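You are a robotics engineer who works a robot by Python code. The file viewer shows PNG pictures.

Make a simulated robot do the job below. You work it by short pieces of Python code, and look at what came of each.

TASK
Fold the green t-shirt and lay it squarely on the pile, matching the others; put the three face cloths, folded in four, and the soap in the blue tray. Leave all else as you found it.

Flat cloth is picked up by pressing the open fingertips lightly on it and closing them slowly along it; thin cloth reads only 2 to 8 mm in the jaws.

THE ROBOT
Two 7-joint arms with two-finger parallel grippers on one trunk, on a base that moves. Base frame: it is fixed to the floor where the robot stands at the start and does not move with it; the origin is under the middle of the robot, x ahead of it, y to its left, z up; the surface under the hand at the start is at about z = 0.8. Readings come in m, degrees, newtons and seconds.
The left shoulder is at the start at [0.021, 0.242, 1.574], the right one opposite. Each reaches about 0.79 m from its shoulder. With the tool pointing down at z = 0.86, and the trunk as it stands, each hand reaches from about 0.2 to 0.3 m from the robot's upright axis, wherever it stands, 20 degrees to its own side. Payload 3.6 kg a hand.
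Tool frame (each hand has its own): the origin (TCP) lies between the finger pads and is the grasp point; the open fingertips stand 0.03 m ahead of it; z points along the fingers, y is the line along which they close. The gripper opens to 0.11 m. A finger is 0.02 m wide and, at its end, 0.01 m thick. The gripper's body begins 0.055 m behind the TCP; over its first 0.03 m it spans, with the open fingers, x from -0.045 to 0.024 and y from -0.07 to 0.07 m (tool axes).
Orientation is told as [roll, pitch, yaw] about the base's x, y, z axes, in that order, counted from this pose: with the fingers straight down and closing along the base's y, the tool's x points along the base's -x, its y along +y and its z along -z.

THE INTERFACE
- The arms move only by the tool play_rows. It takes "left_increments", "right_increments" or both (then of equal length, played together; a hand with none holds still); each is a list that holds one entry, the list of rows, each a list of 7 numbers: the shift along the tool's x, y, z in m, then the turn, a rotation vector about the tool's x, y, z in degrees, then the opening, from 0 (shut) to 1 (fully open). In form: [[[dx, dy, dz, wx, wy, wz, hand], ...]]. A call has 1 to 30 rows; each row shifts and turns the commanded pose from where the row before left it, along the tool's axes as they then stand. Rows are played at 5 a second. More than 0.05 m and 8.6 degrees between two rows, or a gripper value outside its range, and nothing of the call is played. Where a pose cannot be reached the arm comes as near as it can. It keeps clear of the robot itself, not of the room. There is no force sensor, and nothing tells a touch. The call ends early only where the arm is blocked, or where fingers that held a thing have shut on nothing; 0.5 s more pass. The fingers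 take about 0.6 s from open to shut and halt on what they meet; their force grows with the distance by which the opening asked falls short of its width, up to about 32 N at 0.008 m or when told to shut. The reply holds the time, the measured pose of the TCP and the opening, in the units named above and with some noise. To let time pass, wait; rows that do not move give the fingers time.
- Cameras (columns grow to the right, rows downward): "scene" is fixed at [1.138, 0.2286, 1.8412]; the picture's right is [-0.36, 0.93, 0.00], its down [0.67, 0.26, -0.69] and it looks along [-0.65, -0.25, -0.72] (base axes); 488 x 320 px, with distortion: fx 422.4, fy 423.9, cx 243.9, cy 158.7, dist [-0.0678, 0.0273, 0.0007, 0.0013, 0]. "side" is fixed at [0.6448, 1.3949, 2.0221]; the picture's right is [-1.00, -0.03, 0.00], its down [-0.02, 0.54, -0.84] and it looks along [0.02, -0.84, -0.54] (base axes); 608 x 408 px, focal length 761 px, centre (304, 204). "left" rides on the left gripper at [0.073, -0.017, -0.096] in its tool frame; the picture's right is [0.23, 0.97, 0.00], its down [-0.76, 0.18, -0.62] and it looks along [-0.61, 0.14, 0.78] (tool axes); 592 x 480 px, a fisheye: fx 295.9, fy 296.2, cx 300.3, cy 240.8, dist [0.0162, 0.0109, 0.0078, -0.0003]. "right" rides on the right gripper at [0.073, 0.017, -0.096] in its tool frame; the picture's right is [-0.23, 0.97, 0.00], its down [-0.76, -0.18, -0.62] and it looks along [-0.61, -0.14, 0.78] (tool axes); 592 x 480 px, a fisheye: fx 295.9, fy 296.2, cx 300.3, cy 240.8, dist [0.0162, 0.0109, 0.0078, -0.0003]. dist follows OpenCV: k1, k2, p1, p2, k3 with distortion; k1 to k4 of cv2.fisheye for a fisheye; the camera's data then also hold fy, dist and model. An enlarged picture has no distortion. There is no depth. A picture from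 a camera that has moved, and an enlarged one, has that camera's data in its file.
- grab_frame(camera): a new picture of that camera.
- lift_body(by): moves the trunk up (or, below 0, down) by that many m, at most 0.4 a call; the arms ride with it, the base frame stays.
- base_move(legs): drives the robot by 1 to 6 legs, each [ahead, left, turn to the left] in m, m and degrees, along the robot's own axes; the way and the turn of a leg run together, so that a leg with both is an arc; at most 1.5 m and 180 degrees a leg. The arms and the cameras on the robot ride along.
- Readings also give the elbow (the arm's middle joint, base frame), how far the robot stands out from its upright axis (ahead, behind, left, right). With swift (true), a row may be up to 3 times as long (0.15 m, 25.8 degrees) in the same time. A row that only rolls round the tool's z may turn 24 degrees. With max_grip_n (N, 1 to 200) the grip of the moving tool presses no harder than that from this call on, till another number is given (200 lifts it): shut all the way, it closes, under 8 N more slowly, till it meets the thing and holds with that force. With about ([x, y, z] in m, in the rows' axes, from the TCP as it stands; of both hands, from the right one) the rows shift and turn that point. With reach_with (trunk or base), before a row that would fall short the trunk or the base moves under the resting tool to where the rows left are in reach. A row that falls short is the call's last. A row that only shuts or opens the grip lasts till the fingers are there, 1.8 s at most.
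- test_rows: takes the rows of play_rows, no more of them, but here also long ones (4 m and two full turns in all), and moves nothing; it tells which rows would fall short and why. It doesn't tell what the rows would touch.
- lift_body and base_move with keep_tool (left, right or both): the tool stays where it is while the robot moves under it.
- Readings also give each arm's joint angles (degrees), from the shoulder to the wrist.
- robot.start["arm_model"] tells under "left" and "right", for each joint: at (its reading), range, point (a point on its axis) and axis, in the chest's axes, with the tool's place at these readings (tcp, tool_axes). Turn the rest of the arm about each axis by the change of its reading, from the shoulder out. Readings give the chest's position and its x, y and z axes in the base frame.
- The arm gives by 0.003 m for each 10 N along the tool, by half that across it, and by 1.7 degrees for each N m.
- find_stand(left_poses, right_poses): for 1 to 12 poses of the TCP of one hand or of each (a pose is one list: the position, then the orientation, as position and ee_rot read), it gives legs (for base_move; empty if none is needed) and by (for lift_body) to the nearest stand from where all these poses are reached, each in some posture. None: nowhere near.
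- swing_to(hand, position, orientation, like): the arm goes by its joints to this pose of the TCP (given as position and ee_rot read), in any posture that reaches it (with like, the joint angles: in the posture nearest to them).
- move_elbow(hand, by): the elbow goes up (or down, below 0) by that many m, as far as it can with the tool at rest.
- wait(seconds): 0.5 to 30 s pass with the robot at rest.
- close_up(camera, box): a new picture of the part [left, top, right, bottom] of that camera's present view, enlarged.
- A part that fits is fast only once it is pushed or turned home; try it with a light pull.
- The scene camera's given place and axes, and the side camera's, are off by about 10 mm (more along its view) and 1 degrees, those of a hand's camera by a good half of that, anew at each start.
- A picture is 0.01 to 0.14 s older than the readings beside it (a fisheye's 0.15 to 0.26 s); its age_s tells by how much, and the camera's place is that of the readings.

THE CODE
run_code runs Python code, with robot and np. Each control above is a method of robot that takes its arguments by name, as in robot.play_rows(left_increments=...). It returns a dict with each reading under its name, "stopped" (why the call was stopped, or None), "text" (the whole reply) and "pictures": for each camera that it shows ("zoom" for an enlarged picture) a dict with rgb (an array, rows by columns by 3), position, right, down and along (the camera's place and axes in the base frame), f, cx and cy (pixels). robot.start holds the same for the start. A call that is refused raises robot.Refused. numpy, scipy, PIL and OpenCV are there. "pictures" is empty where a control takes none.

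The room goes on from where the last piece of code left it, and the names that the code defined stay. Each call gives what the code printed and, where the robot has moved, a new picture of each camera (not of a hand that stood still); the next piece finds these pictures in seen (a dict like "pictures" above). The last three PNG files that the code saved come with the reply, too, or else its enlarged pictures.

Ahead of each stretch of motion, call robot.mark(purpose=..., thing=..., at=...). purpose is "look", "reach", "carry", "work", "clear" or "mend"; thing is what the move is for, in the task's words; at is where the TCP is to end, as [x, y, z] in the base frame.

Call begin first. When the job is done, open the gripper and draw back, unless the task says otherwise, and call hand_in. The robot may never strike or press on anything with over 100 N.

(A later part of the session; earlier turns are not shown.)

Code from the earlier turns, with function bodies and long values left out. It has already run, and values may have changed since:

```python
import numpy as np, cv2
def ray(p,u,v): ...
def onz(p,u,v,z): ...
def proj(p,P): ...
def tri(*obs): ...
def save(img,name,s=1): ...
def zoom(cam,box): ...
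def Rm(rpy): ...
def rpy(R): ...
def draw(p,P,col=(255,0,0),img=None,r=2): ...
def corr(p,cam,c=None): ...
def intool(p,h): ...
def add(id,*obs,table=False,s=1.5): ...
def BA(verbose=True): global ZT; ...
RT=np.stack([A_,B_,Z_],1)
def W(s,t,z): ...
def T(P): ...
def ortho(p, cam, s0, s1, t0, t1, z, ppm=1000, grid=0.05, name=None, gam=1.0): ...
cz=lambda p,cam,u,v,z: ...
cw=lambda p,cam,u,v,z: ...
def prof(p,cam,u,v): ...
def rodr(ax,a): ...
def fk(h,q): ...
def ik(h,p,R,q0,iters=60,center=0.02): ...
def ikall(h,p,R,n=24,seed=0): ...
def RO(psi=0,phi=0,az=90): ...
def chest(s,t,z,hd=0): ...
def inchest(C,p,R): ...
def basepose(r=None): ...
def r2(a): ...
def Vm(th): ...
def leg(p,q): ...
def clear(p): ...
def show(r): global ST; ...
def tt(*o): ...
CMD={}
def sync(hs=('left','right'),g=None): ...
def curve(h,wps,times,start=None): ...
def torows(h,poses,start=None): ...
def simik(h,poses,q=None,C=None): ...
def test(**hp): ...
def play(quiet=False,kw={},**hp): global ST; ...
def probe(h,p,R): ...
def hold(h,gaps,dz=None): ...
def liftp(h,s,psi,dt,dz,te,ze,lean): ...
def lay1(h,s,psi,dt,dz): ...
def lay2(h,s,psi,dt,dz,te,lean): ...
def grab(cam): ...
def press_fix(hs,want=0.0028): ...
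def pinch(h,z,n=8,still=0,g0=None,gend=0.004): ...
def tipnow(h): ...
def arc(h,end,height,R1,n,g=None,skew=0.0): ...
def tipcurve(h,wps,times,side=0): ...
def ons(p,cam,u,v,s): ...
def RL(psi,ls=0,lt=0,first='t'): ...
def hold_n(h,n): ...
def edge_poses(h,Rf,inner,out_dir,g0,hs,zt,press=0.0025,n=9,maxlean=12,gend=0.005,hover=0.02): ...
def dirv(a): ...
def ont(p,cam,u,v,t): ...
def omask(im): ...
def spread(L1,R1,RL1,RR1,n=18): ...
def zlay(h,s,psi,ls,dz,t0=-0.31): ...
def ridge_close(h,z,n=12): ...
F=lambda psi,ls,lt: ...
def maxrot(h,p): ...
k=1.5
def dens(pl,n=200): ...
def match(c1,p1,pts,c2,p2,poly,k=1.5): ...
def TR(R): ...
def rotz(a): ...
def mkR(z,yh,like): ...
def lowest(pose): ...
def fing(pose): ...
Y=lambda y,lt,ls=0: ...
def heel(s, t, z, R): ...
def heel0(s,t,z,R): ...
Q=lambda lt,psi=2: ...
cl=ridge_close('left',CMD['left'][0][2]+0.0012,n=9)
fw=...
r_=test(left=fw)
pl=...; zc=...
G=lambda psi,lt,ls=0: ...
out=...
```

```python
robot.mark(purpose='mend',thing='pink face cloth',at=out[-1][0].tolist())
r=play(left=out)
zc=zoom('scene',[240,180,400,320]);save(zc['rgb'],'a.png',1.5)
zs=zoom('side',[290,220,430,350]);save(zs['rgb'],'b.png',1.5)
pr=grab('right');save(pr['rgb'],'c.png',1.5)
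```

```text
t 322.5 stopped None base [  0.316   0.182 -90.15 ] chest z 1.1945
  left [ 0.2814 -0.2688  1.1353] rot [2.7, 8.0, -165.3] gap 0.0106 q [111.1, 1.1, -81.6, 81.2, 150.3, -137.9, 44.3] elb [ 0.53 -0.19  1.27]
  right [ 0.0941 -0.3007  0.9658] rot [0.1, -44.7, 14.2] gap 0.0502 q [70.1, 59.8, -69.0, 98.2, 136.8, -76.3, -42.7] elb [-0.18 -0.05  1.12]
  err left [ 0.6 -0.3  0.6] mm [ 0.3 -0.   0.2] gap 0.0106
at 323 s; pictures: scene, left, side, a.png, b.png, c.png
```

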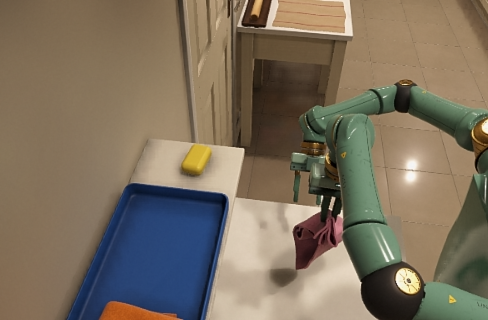

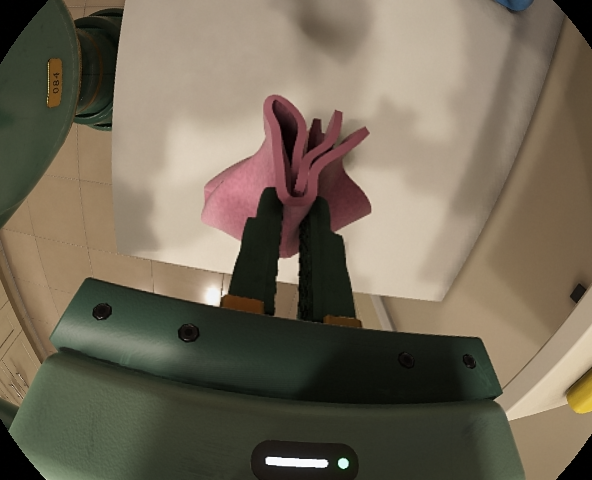

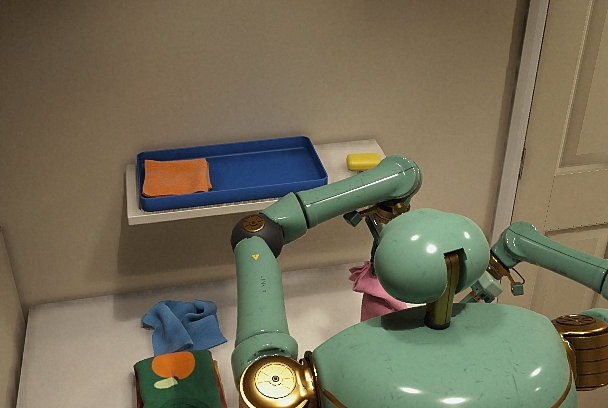

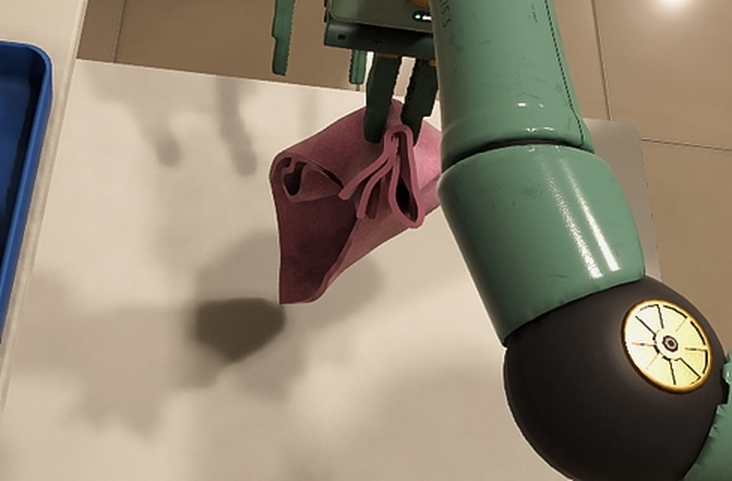

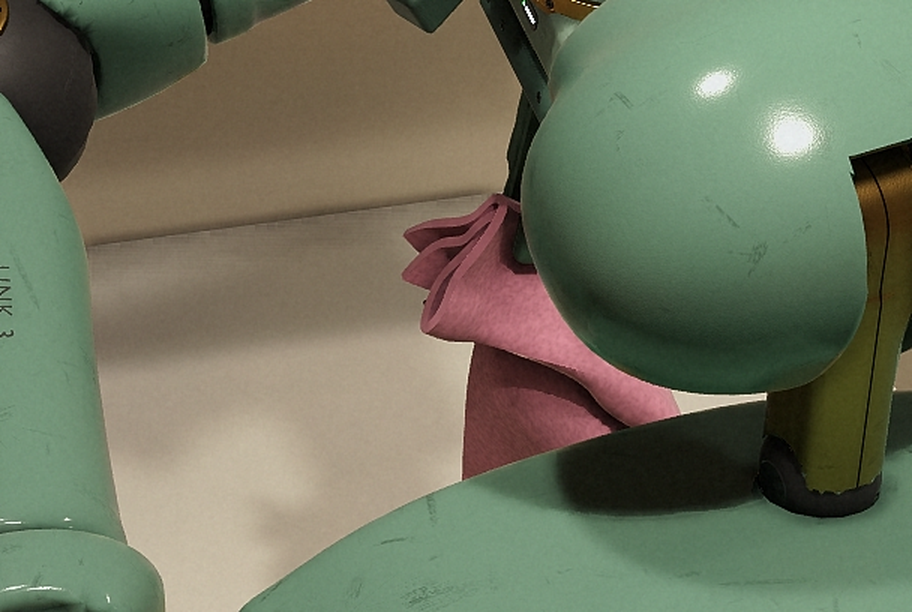

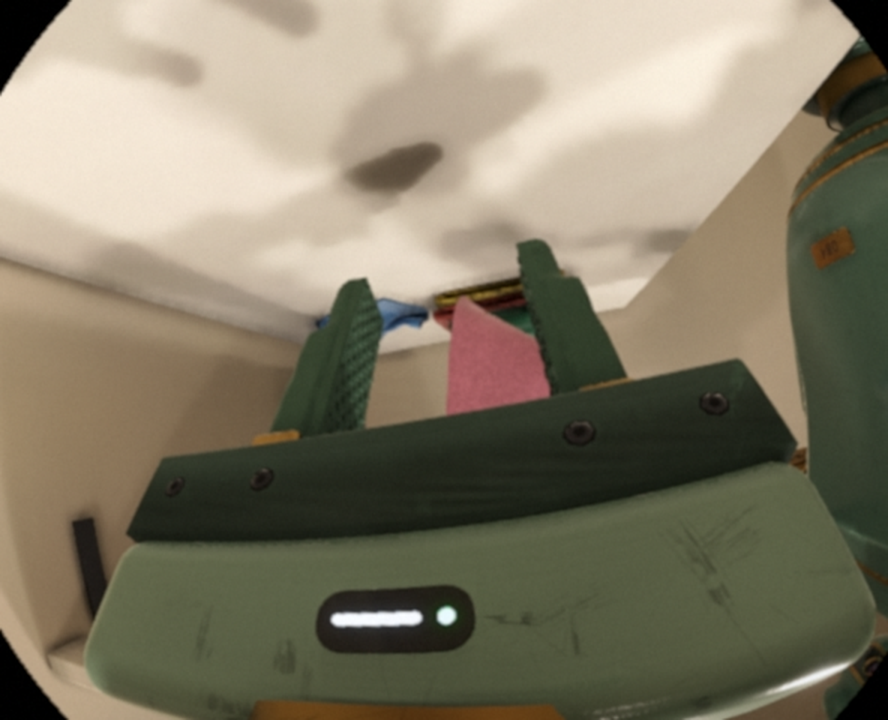

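```python
zc=zoom('scene',[282,205,352,275]);save((255*(zc['rgb']/255.)**0.6).astype(np.uint8),'a.png',2.4)
zr=zoom('right',[270,170,400,300]);save(zr['rgb'],'b.png',1)
zl=zoom('left',[190,80,390,280]);save((255*(zl['rgb']/255.)**0.7).astype(np.uint8),'c.png',1.5)
print(zc['rgb'].shape)
```

```text
(321, 488, 3)
at 323 s; pictures: a.png, b.png, c.png
```

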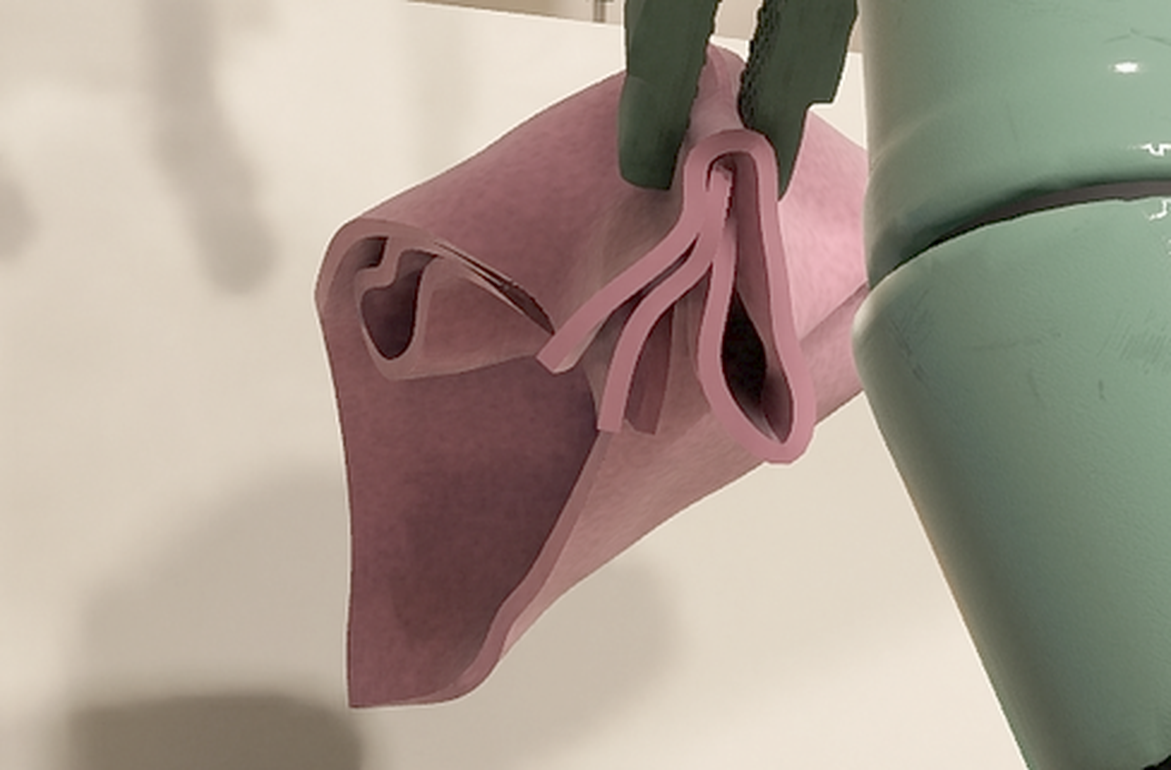

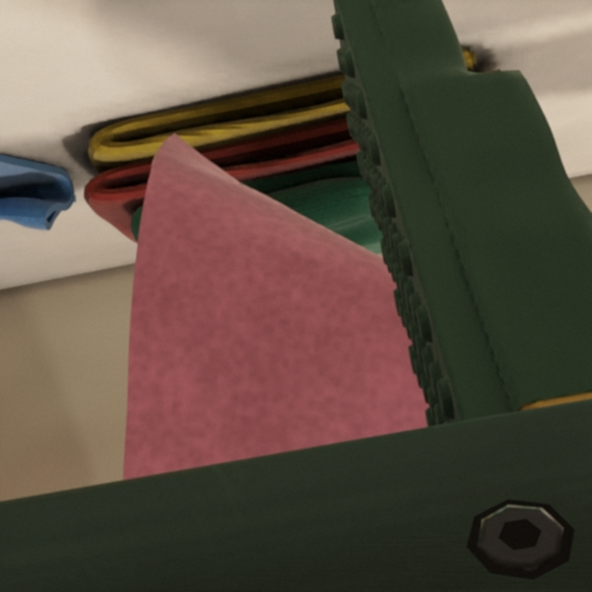

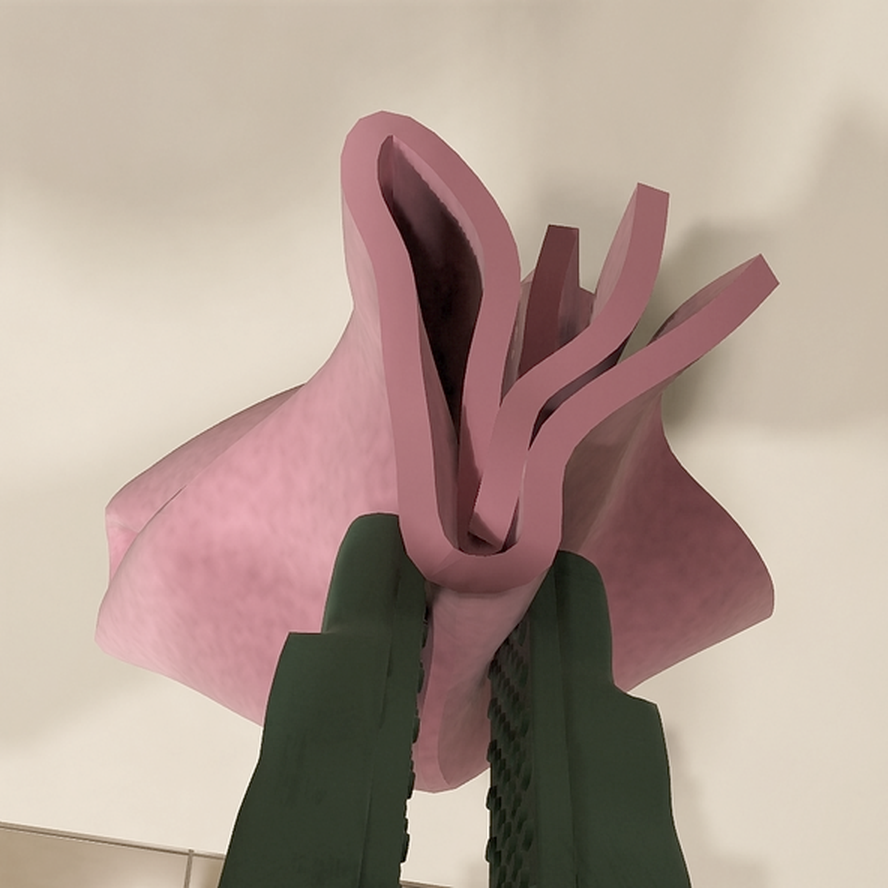

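```python
print(tt(('scene',zc,349/2.4,707/2.4),('right',zr,175,134)))
def match2(c1,p1,k1,pts,c2,p2,k2,poly):
    for u,v in pts:
        best=min(((sum(tt((c1,p1,u/k1,v/k1),(c2,p2,a/k2,b/k2))[1]),a,b) for a,b in dens(poly,120)))
        print((u,v),np.round(best,4),tt((c1,p1,u/k1,v/k1),(c2,p2,best[1]/k2,best[2]/k2))[0])
print('side edge');match2('scene',zc,2.4,[(350,650),(351,580),(349,500)],'right',zr,1,[(175,134),(152,165),(140,230),(130,350),(124,478)])
print('end edge');match2('scene',zc,2.4,[(400,706),(450,700),(485,680),(520,620),(560,545)],'right',zr,1,[(175,134),(205,158),(240,181),(310,218),(380,253)])
print(tt(('scene',zc,320/2.4,290/2.4),('left',zl,773/1.5,600/1.5)),tipnow('left'))
```

```text
(array([ 0.2973, -0.314 ,  0.9021]), [0.0044, 0.0044])
side edge
(350, 650) [  0.     144.9957 202.9402] [ 0.293  -0.3201  0.9194]
(351, 580) [  0.     139.5734 235.119 ] [ 0.2812 -0.3215  0.9296]
(349, 500) [  0.     134.3964 297.2429] [ 0.271  -0.3241  0.9459]
end edge
(400, 706) [  0.     185.9202 142.7361] [ 0.2969 -0.3071  0.9052]
(450, 700) [  0.     232.998  176.3987] [ 0.3001 -0.2968  0.9158]
(485, 680) [  0.0002 264.3851 193.8893] [ 0.298  -0.2897  0.9225]
(520, 620) [  0.     292.6451 208.8267] [ 0.2861 -0.2833  0.93  ]
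(560, 545) [  0.0002 328.1801 227.0901] [ 0.2709 -0.2759  0.9387]
(array([ 0.2726, -0.3407,  1.0331]), [0.005, 0.005]) [ 0.285 -0.27   1.105]
at 323 s; pictures: none, as the robot has not moved
```

```python
pl_=tipcurve('left',[((0.37,-0.28,1.20),rotz(-88)@CMD['left'][1],0)],[14])
pr_=tipcurve('right',[((0.255,-0.285,1.012),F(90,-78,0),0.05)],[14])
print(maxrot('left',pl_),maxrot('right',pr_));r_=test(left=pl_,right=pr_)
if 'every row' in r_['text']:
    robot.mark(purpose='mend',thing='pink face cloth',at=pr_[-1][0].tolist())
    r=play(left=pl_,right=pr_)
    robot.wait(seconds=1.0)
    zs=zoom('side',[280,215,400,345]);zr=zoom('right',[190,70,430,310]);zc=zoom('scene',[265,200,375,310])
    save(zs['rgb'],'a.png',1.5);save(zr['rgb'],'b.png',1.5);save(zc['rgb'],'c.png',1.5)
```

```text
(np.float64(0.0139), np.float64(6.29)) (np.float64(0.0156), np.float64(2.36))
every row is in reach
t 326.2 stopped None base [  0.316   0.182 -90.15 ] chest z 1.1927
  left [ 0.3725 -0.2762  1.2305] rot [3.1, 8.0, 106.6] gap 0.0098 q [118.8, 20.2, -73.9, 92.1, 155.1, -136.3, -49.9] elb [ 0.64 -0.17  1.3 ]
  right [ 0.2256 -0.2859  1.0176] rot [-0.5, -77.7, 14.7] gap 0.0502 q [56.2, 48.7, -57.9, 102.9, 148.0, -55.3, -58.2] elb [-0.15 -0.06  1.05]
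  err left [ 1.1 -0.5  0.8] mm [-0.   0.1  0. ] gap 0.0098
  err right [-0.  -0.9 -0.6] mm [-0.1  0.3  0.1] gap 0.0502
at 328 s; pictures: scene, right, left, side, a.png, b.png, c.png
```

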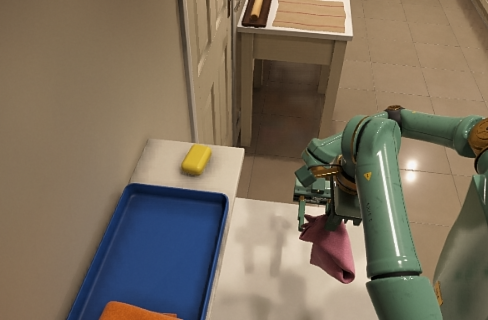

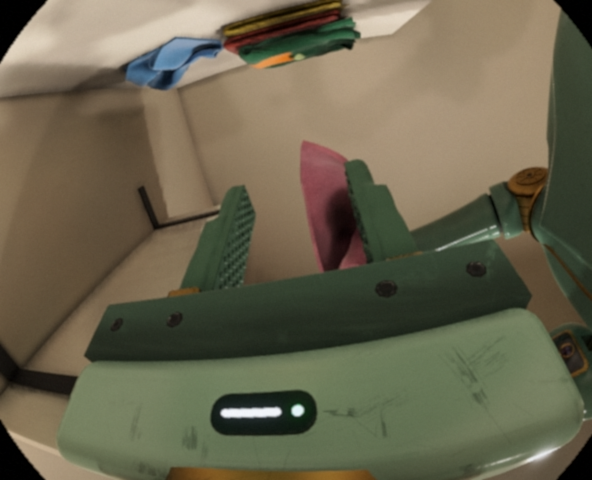

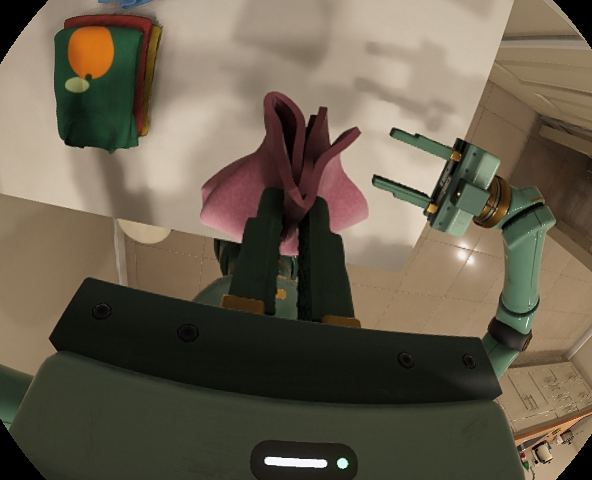

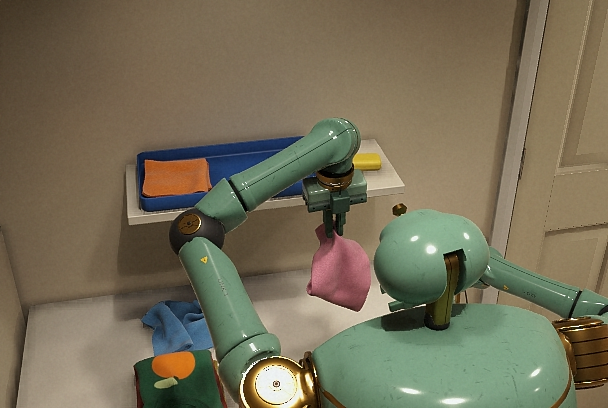

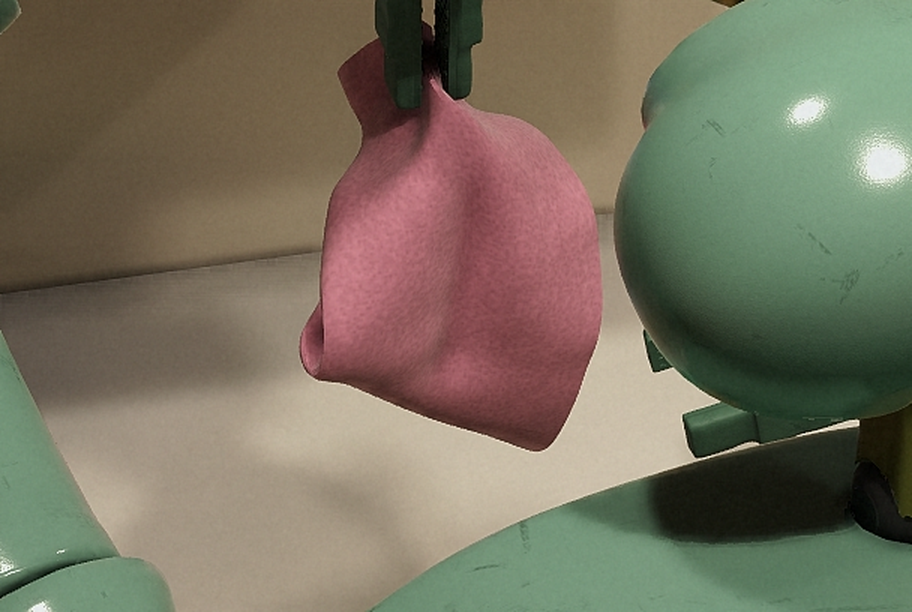

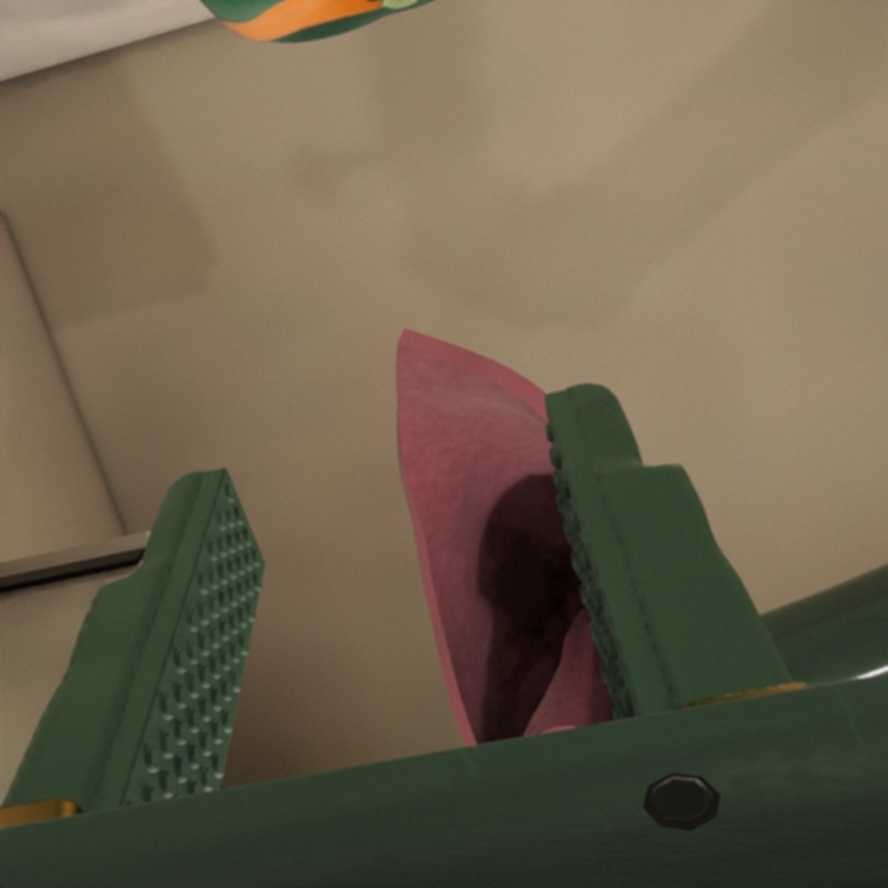

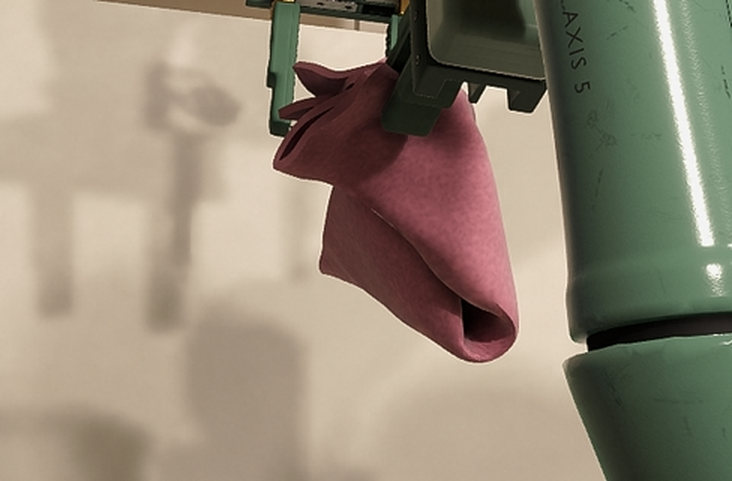

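```python
zc=zoom('scene',[295,225,360,290]);save((255*(zc['rgb']/255.)**0.6).astype(np.uint8),'a.png',2.4)
zr=zoom('right',[270,120,390,280]);save((255*(zr['rgb']/255.)**0.8).astype(np.uint8),'b.png',1.5)
zl=zoom('left',[230,70,410,250]);save((255*(zl['rgb']/255.)**0.7).astype(np.uint8),'c.png',1.5)
```

```text
at 328 s; pictures: a.png, b.png, c.png
```

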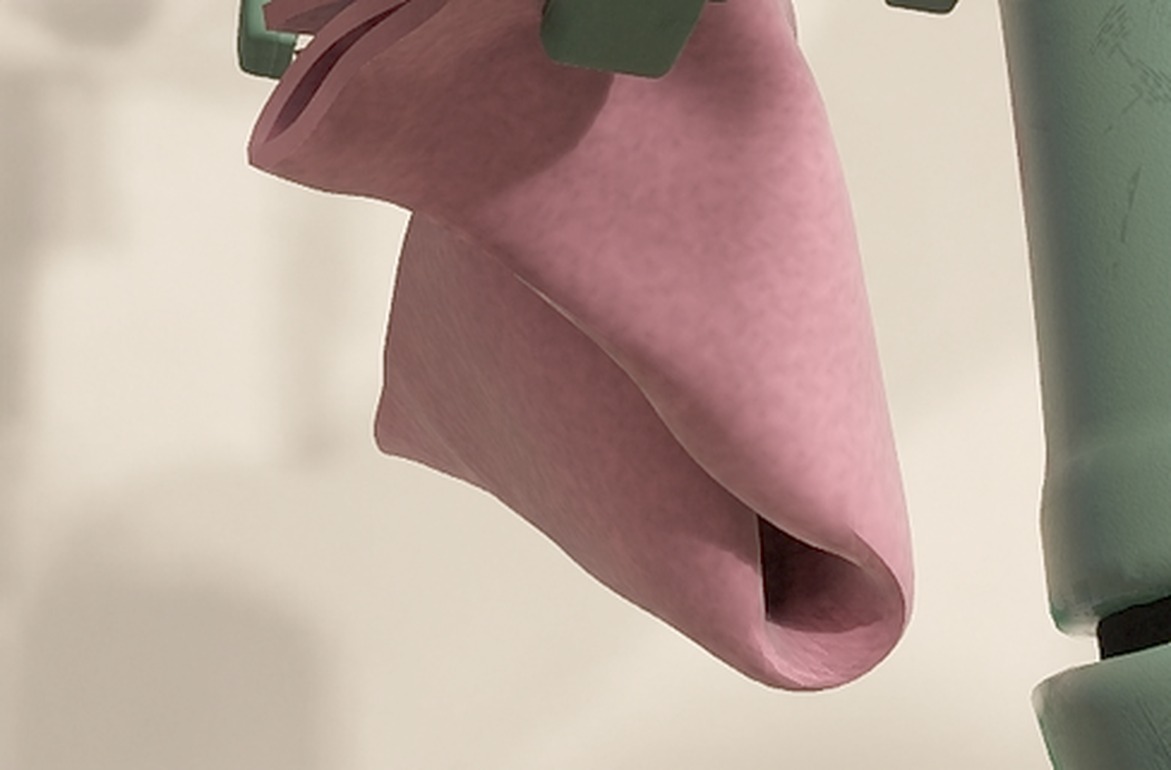

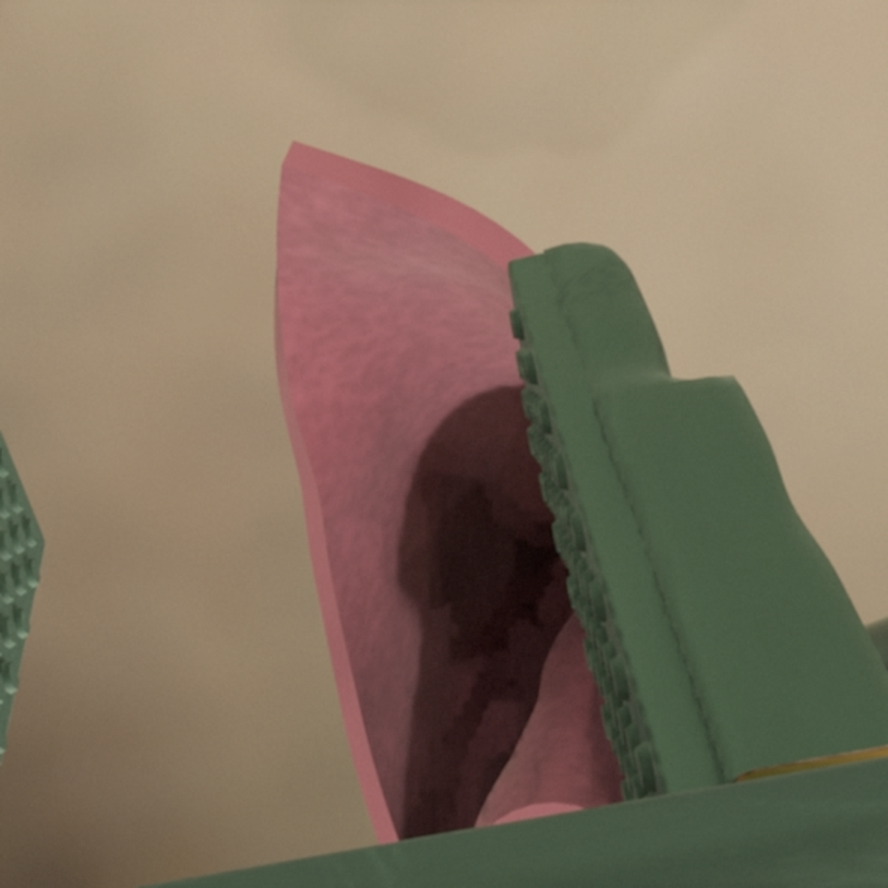

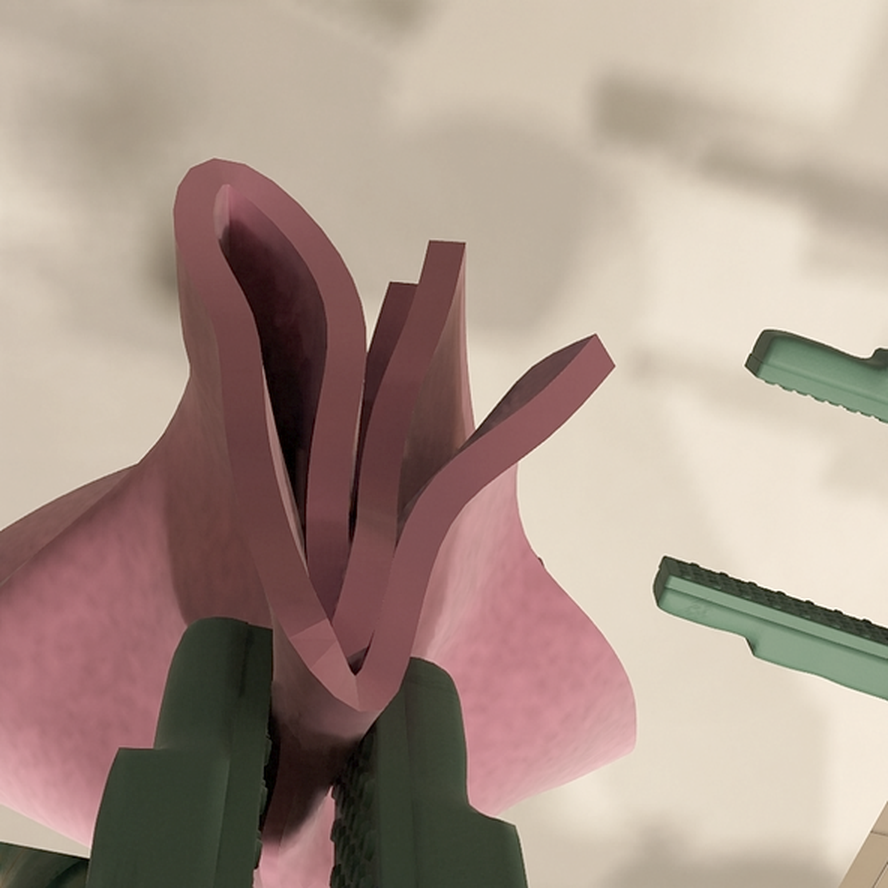

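```python
print(tt(('side',zs,540/k,450/k),('right',zr,293/k,145/k)))
print(tt(('left',zl,540/k,560/k),('right',zr,293/k,145/k)))
print(tt(('scene',zc,378/2.4,445/2.4),('right',zr,293/k,145/k)))
print('side outline');match2('side',zs,k,[(548,447),(565,410),(583,365),(600,320),(598,230)],'right',zr,k,[(293,145),(280,200),(279,330),(300,460),(330,620),(388,840)])
print('side outline vs other edge');match2('side',zs,k,[(530,449),(500,438),(450,420),(400,402)],'right',zr,k,[(293,145),(400,180),(470,210),(530,255)])
print('side outline vs other edge');match2('side',zs,k,[(548,447),(565,410),(583,365)],'right',zr,k,[(293,145),(400,180),(470,210),(530,255)])
```

```text
(array([ 0.314 , -0.2797,  0.9948]), [0.0006, 0.0006])
(array([ 0.285 , -0.2676,  0.9939]), [0.0111, 0.0111])
(array([ 0.3327, -0.2868,  0.9975]), [0.0056, 0.0056])
side outline
(548, 447) [  0. 293. 145.] [ 0.3103 -0.2799  0.9948]
(565, 410) [  0.     279.2898 292.3284] [ 0.3016 -0.285   1.0103]
(583, 365) [  0.0004 303.9006 480.8032] [ 0.2938 -0.2869  1.0326]
(600, 320) [  0.0002 343.984  673.0426] [ 0.2871 -0.2869  1.0569]
(598, 230) [  0.0152 388.     840.    ] [ 0.2922 -0.2905  1.0952]
side outline vs other edge
(530, 449) [  0.     328.8096 156.7134] [ 0.3197 -0.2762  0.9986]
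(500, 438) [  0.004 293.    145.   ] [ 0.3317 -0.2824  0.9993]
(450, 420) [  0.0118 293.     145.    ] [ 0.3537 -0.2861  1.0053]
(400, 402) [  0.0198 293.     145.    ] [ 0.3755 -0.2898  1.0113]
side outline vs other edge
(548, 447) [  0. 293. 145.] [ 0.3103 -0.2799  0.9948]
(565, 410) [  0.0162 293.     145.    ] [ 0.3013 -0.2845  1.    ]
(583, 365) [  0.0362 293.     145.    ] [ 0.2916 -0.2901  1.0067]
at 328 s; pictures: none, as the robot has not moved
```

```python
Rg=mkR((0.96,0.24,-0.13),(0.3,-0.95,0.0),CMD['right'][1])
pr_=tipcurve('right',[((0.29,-0.283,1.013),Rg,0.045),((0.325,-0.275,1.012),None,0.036),((0.325,-0.275,1.012),None,0.0)],[4,8,11])
print(maxrot('right',pr_));r_=test(right=pr_)
if 'every row' in r_['text']:
    robot.mark(purpose='mend',thing='pink face cloth',at=pr_[-1][0].tolist())
    r=play(right=pr_+[pr_[-1]])
    zs=zoom('side',[280,215,400,345]);zr=zoom('right',[190,70,430,310])
    save(zs['rgb'],'a.png',1.5);save(zr['rgb'],'b.png',1)
```

```text
(np.float64(0.0118), np.float64(3.71))
every row is in reach
t 331.3 stopped None base [  0.316   0.182 -90.15 ] chest z 1.1941
  left [ 0.3724 -0.2763  1.2306] rot [3.1, 8.0, 106.7] gap 0.0098 q [118.5, 20.2, -73.9, 92.2, 154.9, -136.2, -49.8] elb [ 0.64 -0.17  1.31]
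  right [ 0.2965 -0.2821  1.0144] rot [-4.1, -82.6, 32.5] gap 0.0 q [54.5, 30.3, -52.5, 89.5, 150.3, -74.2, -55.5] elb [-0.07 -0.1   1.01]
  err right [ 0.4  0.1 -1.5] mm [-0.  -0.1  0.2] gap 0.0
at 332 s; pictures: scene, right, side, a.png, b.png
```

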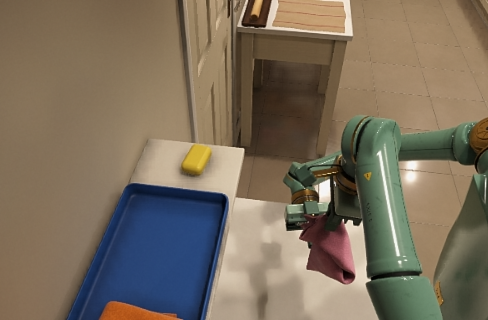

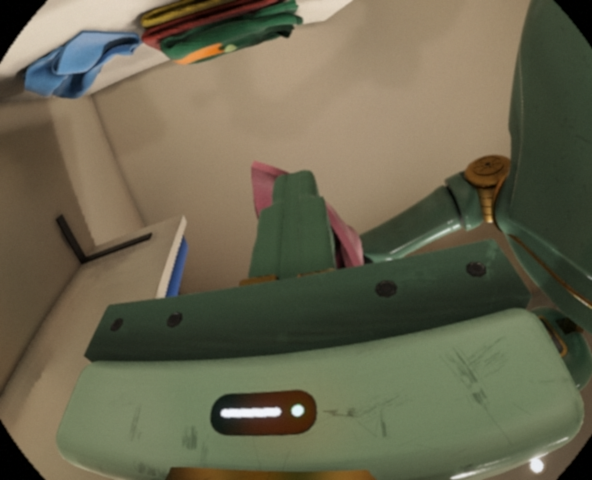

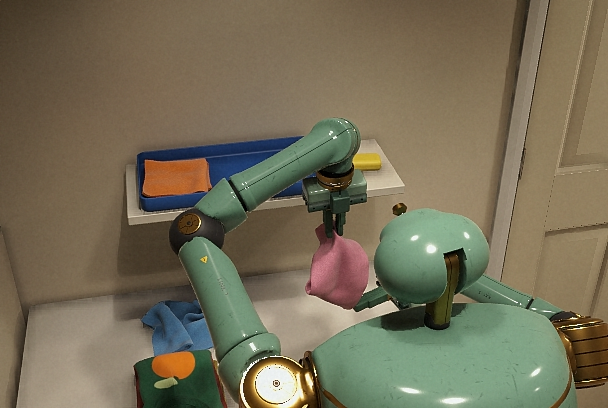

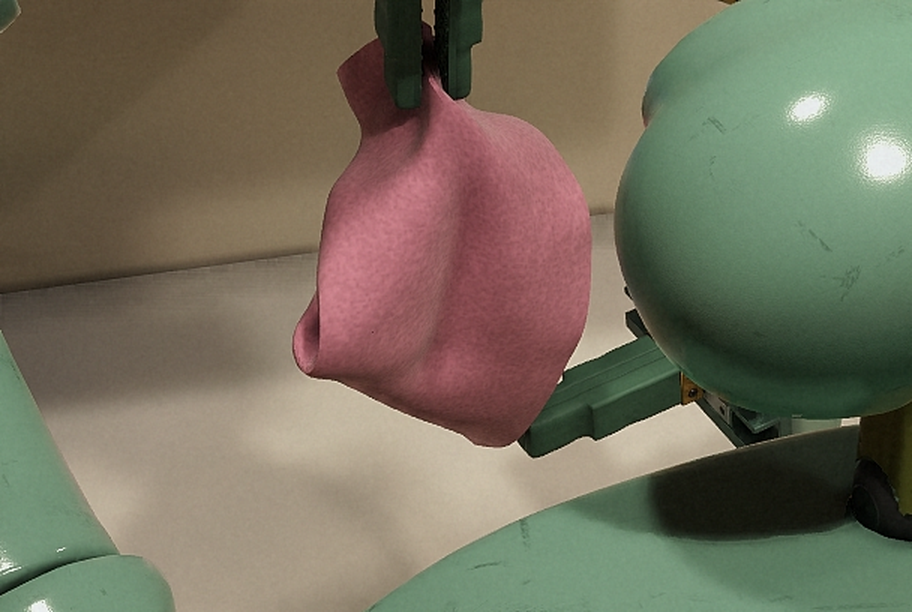

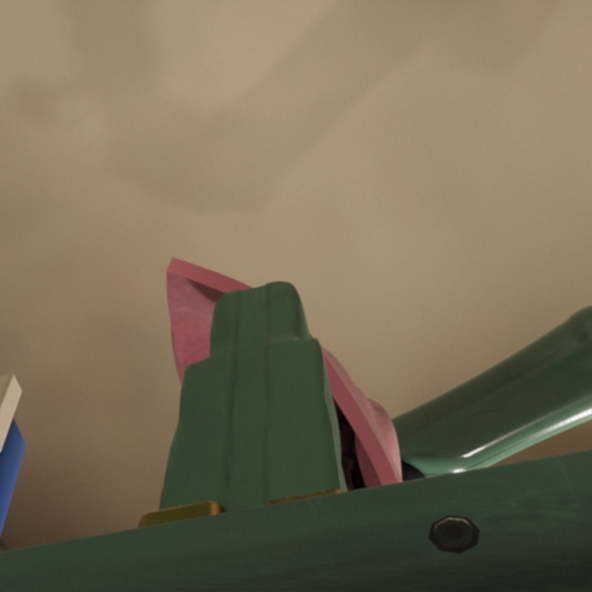

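```python
pl_=hold_n('left',2)+tipcurve('left',[((0.37,-0.28,1.20),rotz(84)@CMD['left'][1],0)],[13])
pr_=tipcurve('right',[((0.285,-0.29,1.012),F(90,-80,0),0.04),((0.288,-0.315,1.012),None,0.05)],[5,15])
print(maxrot('left',pl_),maxrot('right',pr_));r_=test(left=pl_,right=pr_)
if 'every row' in r_['text']:
    robot.mark(purpose='mend',thing='pink face cloth',at=pr_[-1][0].tolist())
    r=play(left=pl_,right=pr_)
    robot.wait(seconds=1.0)
    zs=zoom('side',[290,235,390,335]);zr=zoom('right',[210,90,410,290]);zc=zoom('scene',[265,225,355,315])
    save(zs['rgb'],'a.png',1.5);save(zr['rgb'],'b.png',1.5);save((255*(zc['rgb']/255.)**0.6).astype(np.uint8),'c.png',1.5)
```

```text
(np.float64(0.0005), np.float64(6.46)) (np.float64(0.0122), np.float64(2.87))
every row is in reach
t 335.4 stopped None base [  0.316   0.182 -90.15 ] chest z 1.1942
  left [ 0.3673 -0.2799  1.2309] rot [3.2, 7.9, -169.3] gap 0.0096 q [134.1, 13.5, -96.9, 82.8, 163.9, -128.1, 20.5] elb [ 0.6  -0.14  1.37]
  right [ 0.2584 -0.315   1.0168] rot [-0.3, -79.9, 14.6] gap 0.0502 q [52.1, 37.0, -49.0, 94.8, 140.8, -61.9, -52.3] elb [-0.1  -0.08  1.02]
  err left [ 1.4 -1.7  1.2] mm [-0.2  0.1  0.1] gap 0.0096
  err right [-0.  -0.  -0.4] mm [-0.1  0.1  0.2] gap 0.0502
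at 336 s; pictures: scene, right, left, side, a.png, b.png, c.png
```

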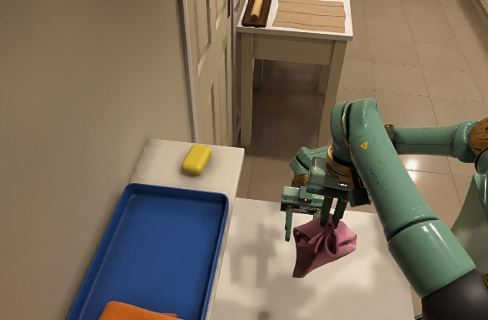

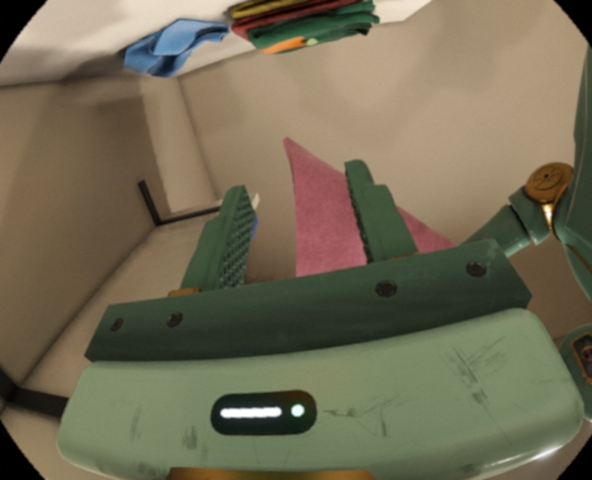

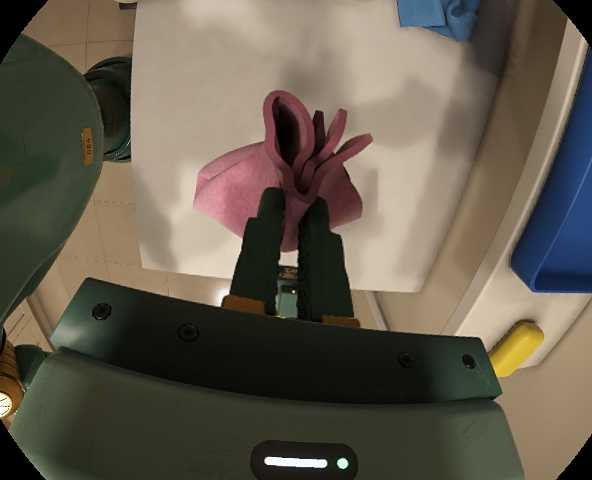

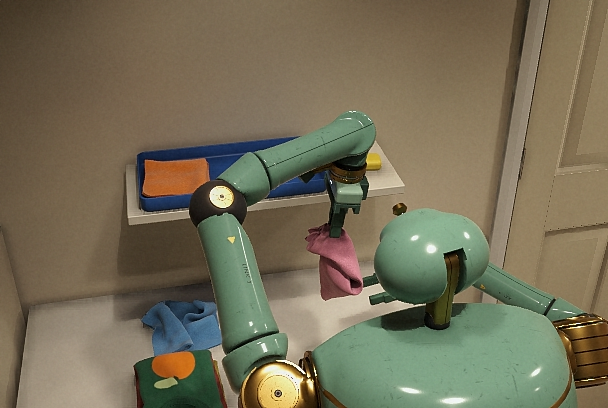

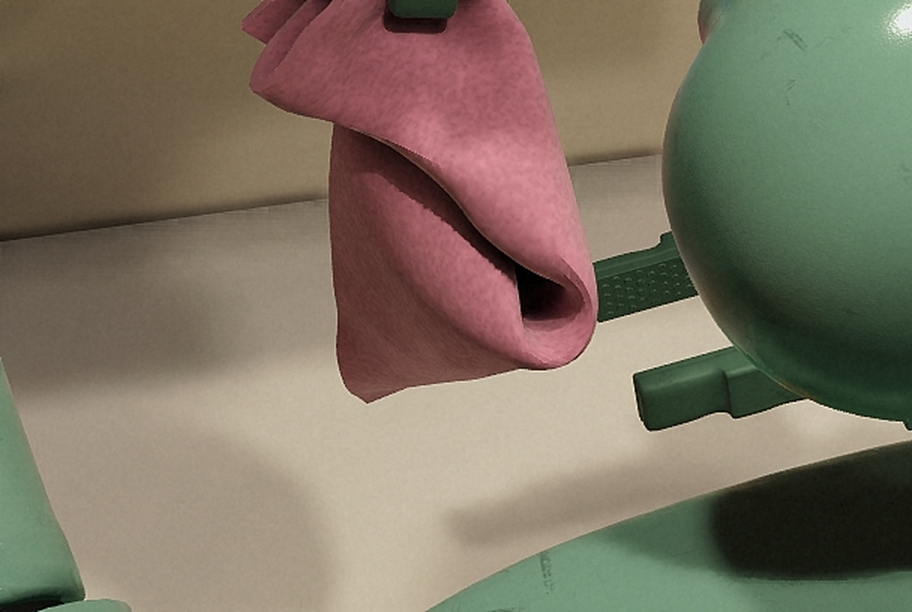

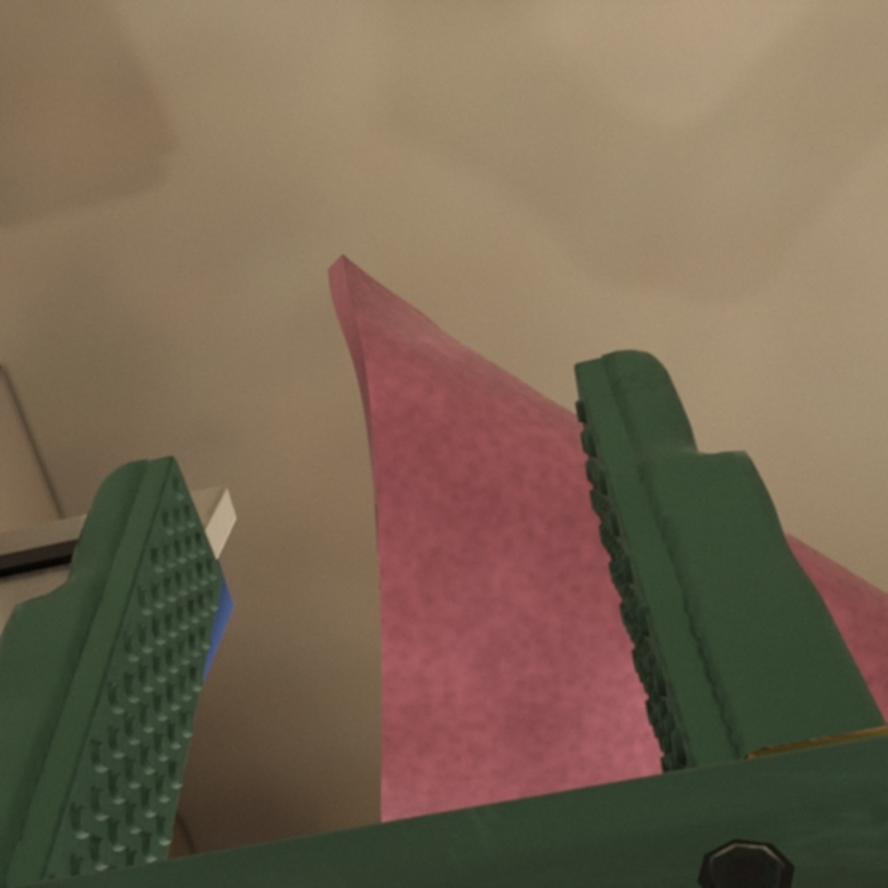

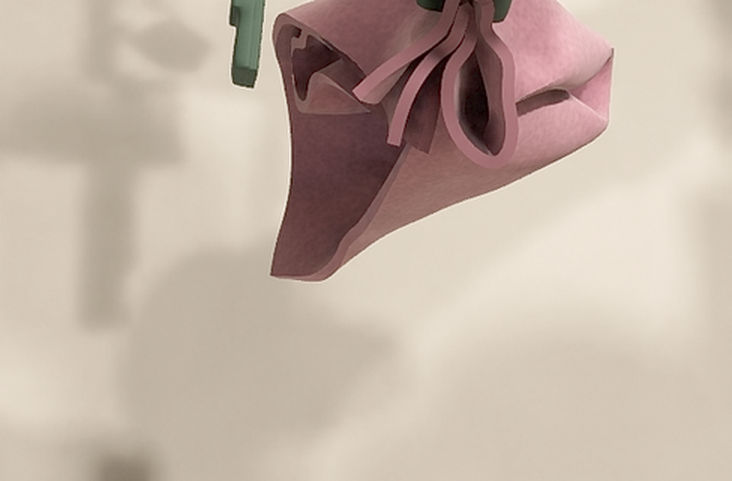

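```python
print(tt(('side',zs,367/k,403/k),('right',zr,343/k,257/k)),tt(('side',zs,367/k,403/k),('scene',zc,272/k,277/k)))
print('end edge side+scene');match2('scene',zc,k,[(272,277),(295,279),(322,279),(340,255),(352,228),(380,185),(402,148)],'side',zs,k,[(367,403),(350,390),(338,365),(336,300),(330,200),(333,125)])
# side edge: right + scene, with the scene ray shifted to agree at the corner
import copy
cR=tt(('side',zs,367/k,403/k),('right',zr,343/k,257/k))[0];cS=tt(('side',zs,367/k,403/k),('scene',zc,272/k,277/k))[0]
zc2=dict(zc);zc2['position']=(np.array(zc['position'])+RT@(cR-cS)).tolist()
print('side edge');match2('scene',zc2,k,[(272,274),(279,240),(287,205),(291,160),(287,100),(275,40)],'right',zr,k,[(330,270),(345,330),(365,400),(375,500),(381,650),(382,820)])
```

```text
(array([ 0.373 , -0.3224,  0.9964]), [0.0002, 0.0002]) (array([ 0.3712, -0.3291,  0.9905]), [0.0001, 0.0001])
end edge side+scene
(272, 277) [  0.0002 337.9404 363.0617] [ 0.3817 -0.3302  1.0091]
(295, 279) [  0.     345.5799 380.7914] [ 0.3812 -0.3207  1.0088]
(322, 279) [  0.     349.7894 389.5613] [ 0.3823 -0.3101  1.0136]
(340, 255) [  0.0002 336.8932 329.0305] [ 0.3883 -0.3059  1.0441]
(352, 228) [  0.0002 334.8264 280.4403] [ 0.3896 -0.3037  1.0668]
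(380, 185) [  0.     330.0198 200.33  ] [ 0.3932 -0.2975  1.1053]
(402, 148) [  0.     332.3196 142.0101] [ 0.3938 -0.2928  1.1325]
side edge
(272, 274) [  0.0028 330.     270.    ] [ 0.3722 -0.324   0.998 ]
(279, 240) [  0.0028 330.     270.    ] [ 0.354  -0.3218  0.9952]
(287, 205) [  0.003 330.    270.   ] [ 0.3346 -0.3194  0.9922]
(291, 160) [  0.0006 330.     270.    ] [ 0.3093 -0.3175  0.9884]
(287, 100) [  0.     378.8429 596.0719] [ 0.313  -0.3237  1.0392]
(275, 40) [  0.0002 381.9177 806.0019] [ 0.3107 -0.3325  1.0779]
at 336 s; pictures: none, as the robot has not moved
```

```python
R0=CMD['left'][1]
pl_=tipcurve('left',[((0.372,-0.30,1.20),rotz(-82)@R0,0),((0.375,-0.32,1.20),rotz(-164)@R0,0)],[10,20])
Rg=mkR((0.96,0.2,-0.17),(0.2,-0.93,-0.3),CMD['right'][1])
pr_=tipcurve('right',[((0.28,-0.31,1.012),None,0.05),((0.305,-0.295,1.02),Rg,0.05)],[10,20])
print(maxrot('left',pl_),maxrot('right',pr_));r_=test(left=pl_,right=pr_);simik('left',pl_)
```

```text
(np.float64(0.0032), np.float64(8.2)) (np.float64(0.0042), np.float64(1.91))
every row is in reach
    left 2 [ 0.367 -0.28   1.23 ] [ 130.   16.  -91.   86.  159. -129.   -1.] err 0.000 0.0 elb [ 0.61 -0.15  1.36] wr [ 0.35 -0.26  1.42]
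    left 5 [ 0.37  -0.286  1.23 ] [ 127.   18.  -87.   88.  155. -128.  -25.] err 0.000 0.0 elb [ 0.62 -0.16  1.34] wr [ 0.36 -0.26  1.42]
    left 8 [ 0.372 -0.293  1.23 ] [ 124.   20.  -83.   88.  152. -128.  -50.] err 0.000 0.0 elb [ 0.63 -0.16  1.33] wr [ 0.38 -0.27  1.42]
    left 11 [ 0.375 -0.301  1.23 ] [ 121.   21.  -80.   87.  152. -128.  -76.] err 0.000 0.0 elb [ 0.64 -0.17  1.32] wr [ 0.39 -0.28  1.42]
    left 14 [ 0.378 -0.31   1.23 ] [ 119.   21.  -77.   83.  153. -129. -102.] err 0.000 0.0 elb [ 0.64 -0.17  1.3 ] wr [ 0.4  -0.3   1.42]
    left 17 [ 0.379 -0.318  1.23 ] [ 117.   19.  -75.   78.  156. -133. -127.] err 0.000 0.0 elb [ 0.63 -0.18  1.3 ] wr [ 0.41 -0.31  1.42]
    left 19 [ 0.379 -0.321  1.23 ] [ 116.   18.  -74.   75.  159. -137. -141.] err 0.000 0.0 elb [ 0.62 -0.18  1.29] wr [ 0.41 -0.32  1.42]
at 336 s; pictures: scene, side
```

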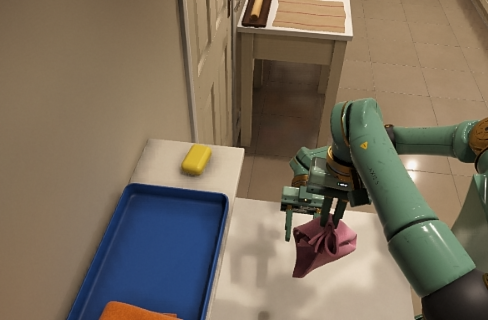

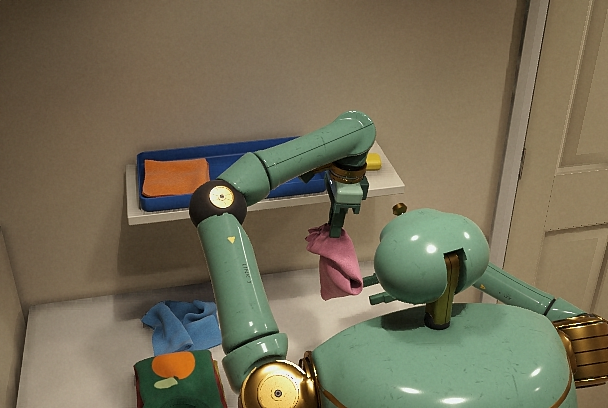

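```python
robot.mark(purpose='mend',thing='pink face cloth',at=pr_[-1][0].tolist())
r=play(left=pl_,right=pr_)
robot.wait(seconds=1.0)
zs=zoom('side',[280,225,390,335]);zr=zoom('right',[210,90,410,290]);zl=zoom('left',[190,50,420,280])
save(zs['rgb'],'a.png',1.5);save(zr['rgb'],'b.png',1.5);save((255*(zl['rgb']/255.)**0.7).astype(np.uint8),'c.png',1.5)
```

```text
t 340.9 stopped None base [  0.316   0.182 -90.15 ] chest z 1.1942
  left [ 0.38   -0.3206  1.2305] rot [3.3, 7.8, 26.5] gap 0.0084 q [114.0, 17.3, -70.6, 74.8, 160.7, -142.2, -137.3] elb [ 0.62 -0.18  1.28]
  right [ 0.2763 -0.3016  1.0244] rot [59.3, -70.2, -34.9] gap 0.0502 q [58.9, 33.6, -55.0, 88.5, 152.0, -73.3, -37.5] elb [-0.08 -0.11  1.03]
  err left [0.6 0.  0.8] mm [ 0.3 -0.1 -0.1] gap 0.0084
  err right [ 0.2 -0.6 -0.7] mm [-0.   0.1 -0. ] gap 0.0502
at 342 s; pictures: scene, right, left, side, a.png, b.png, c.png
```

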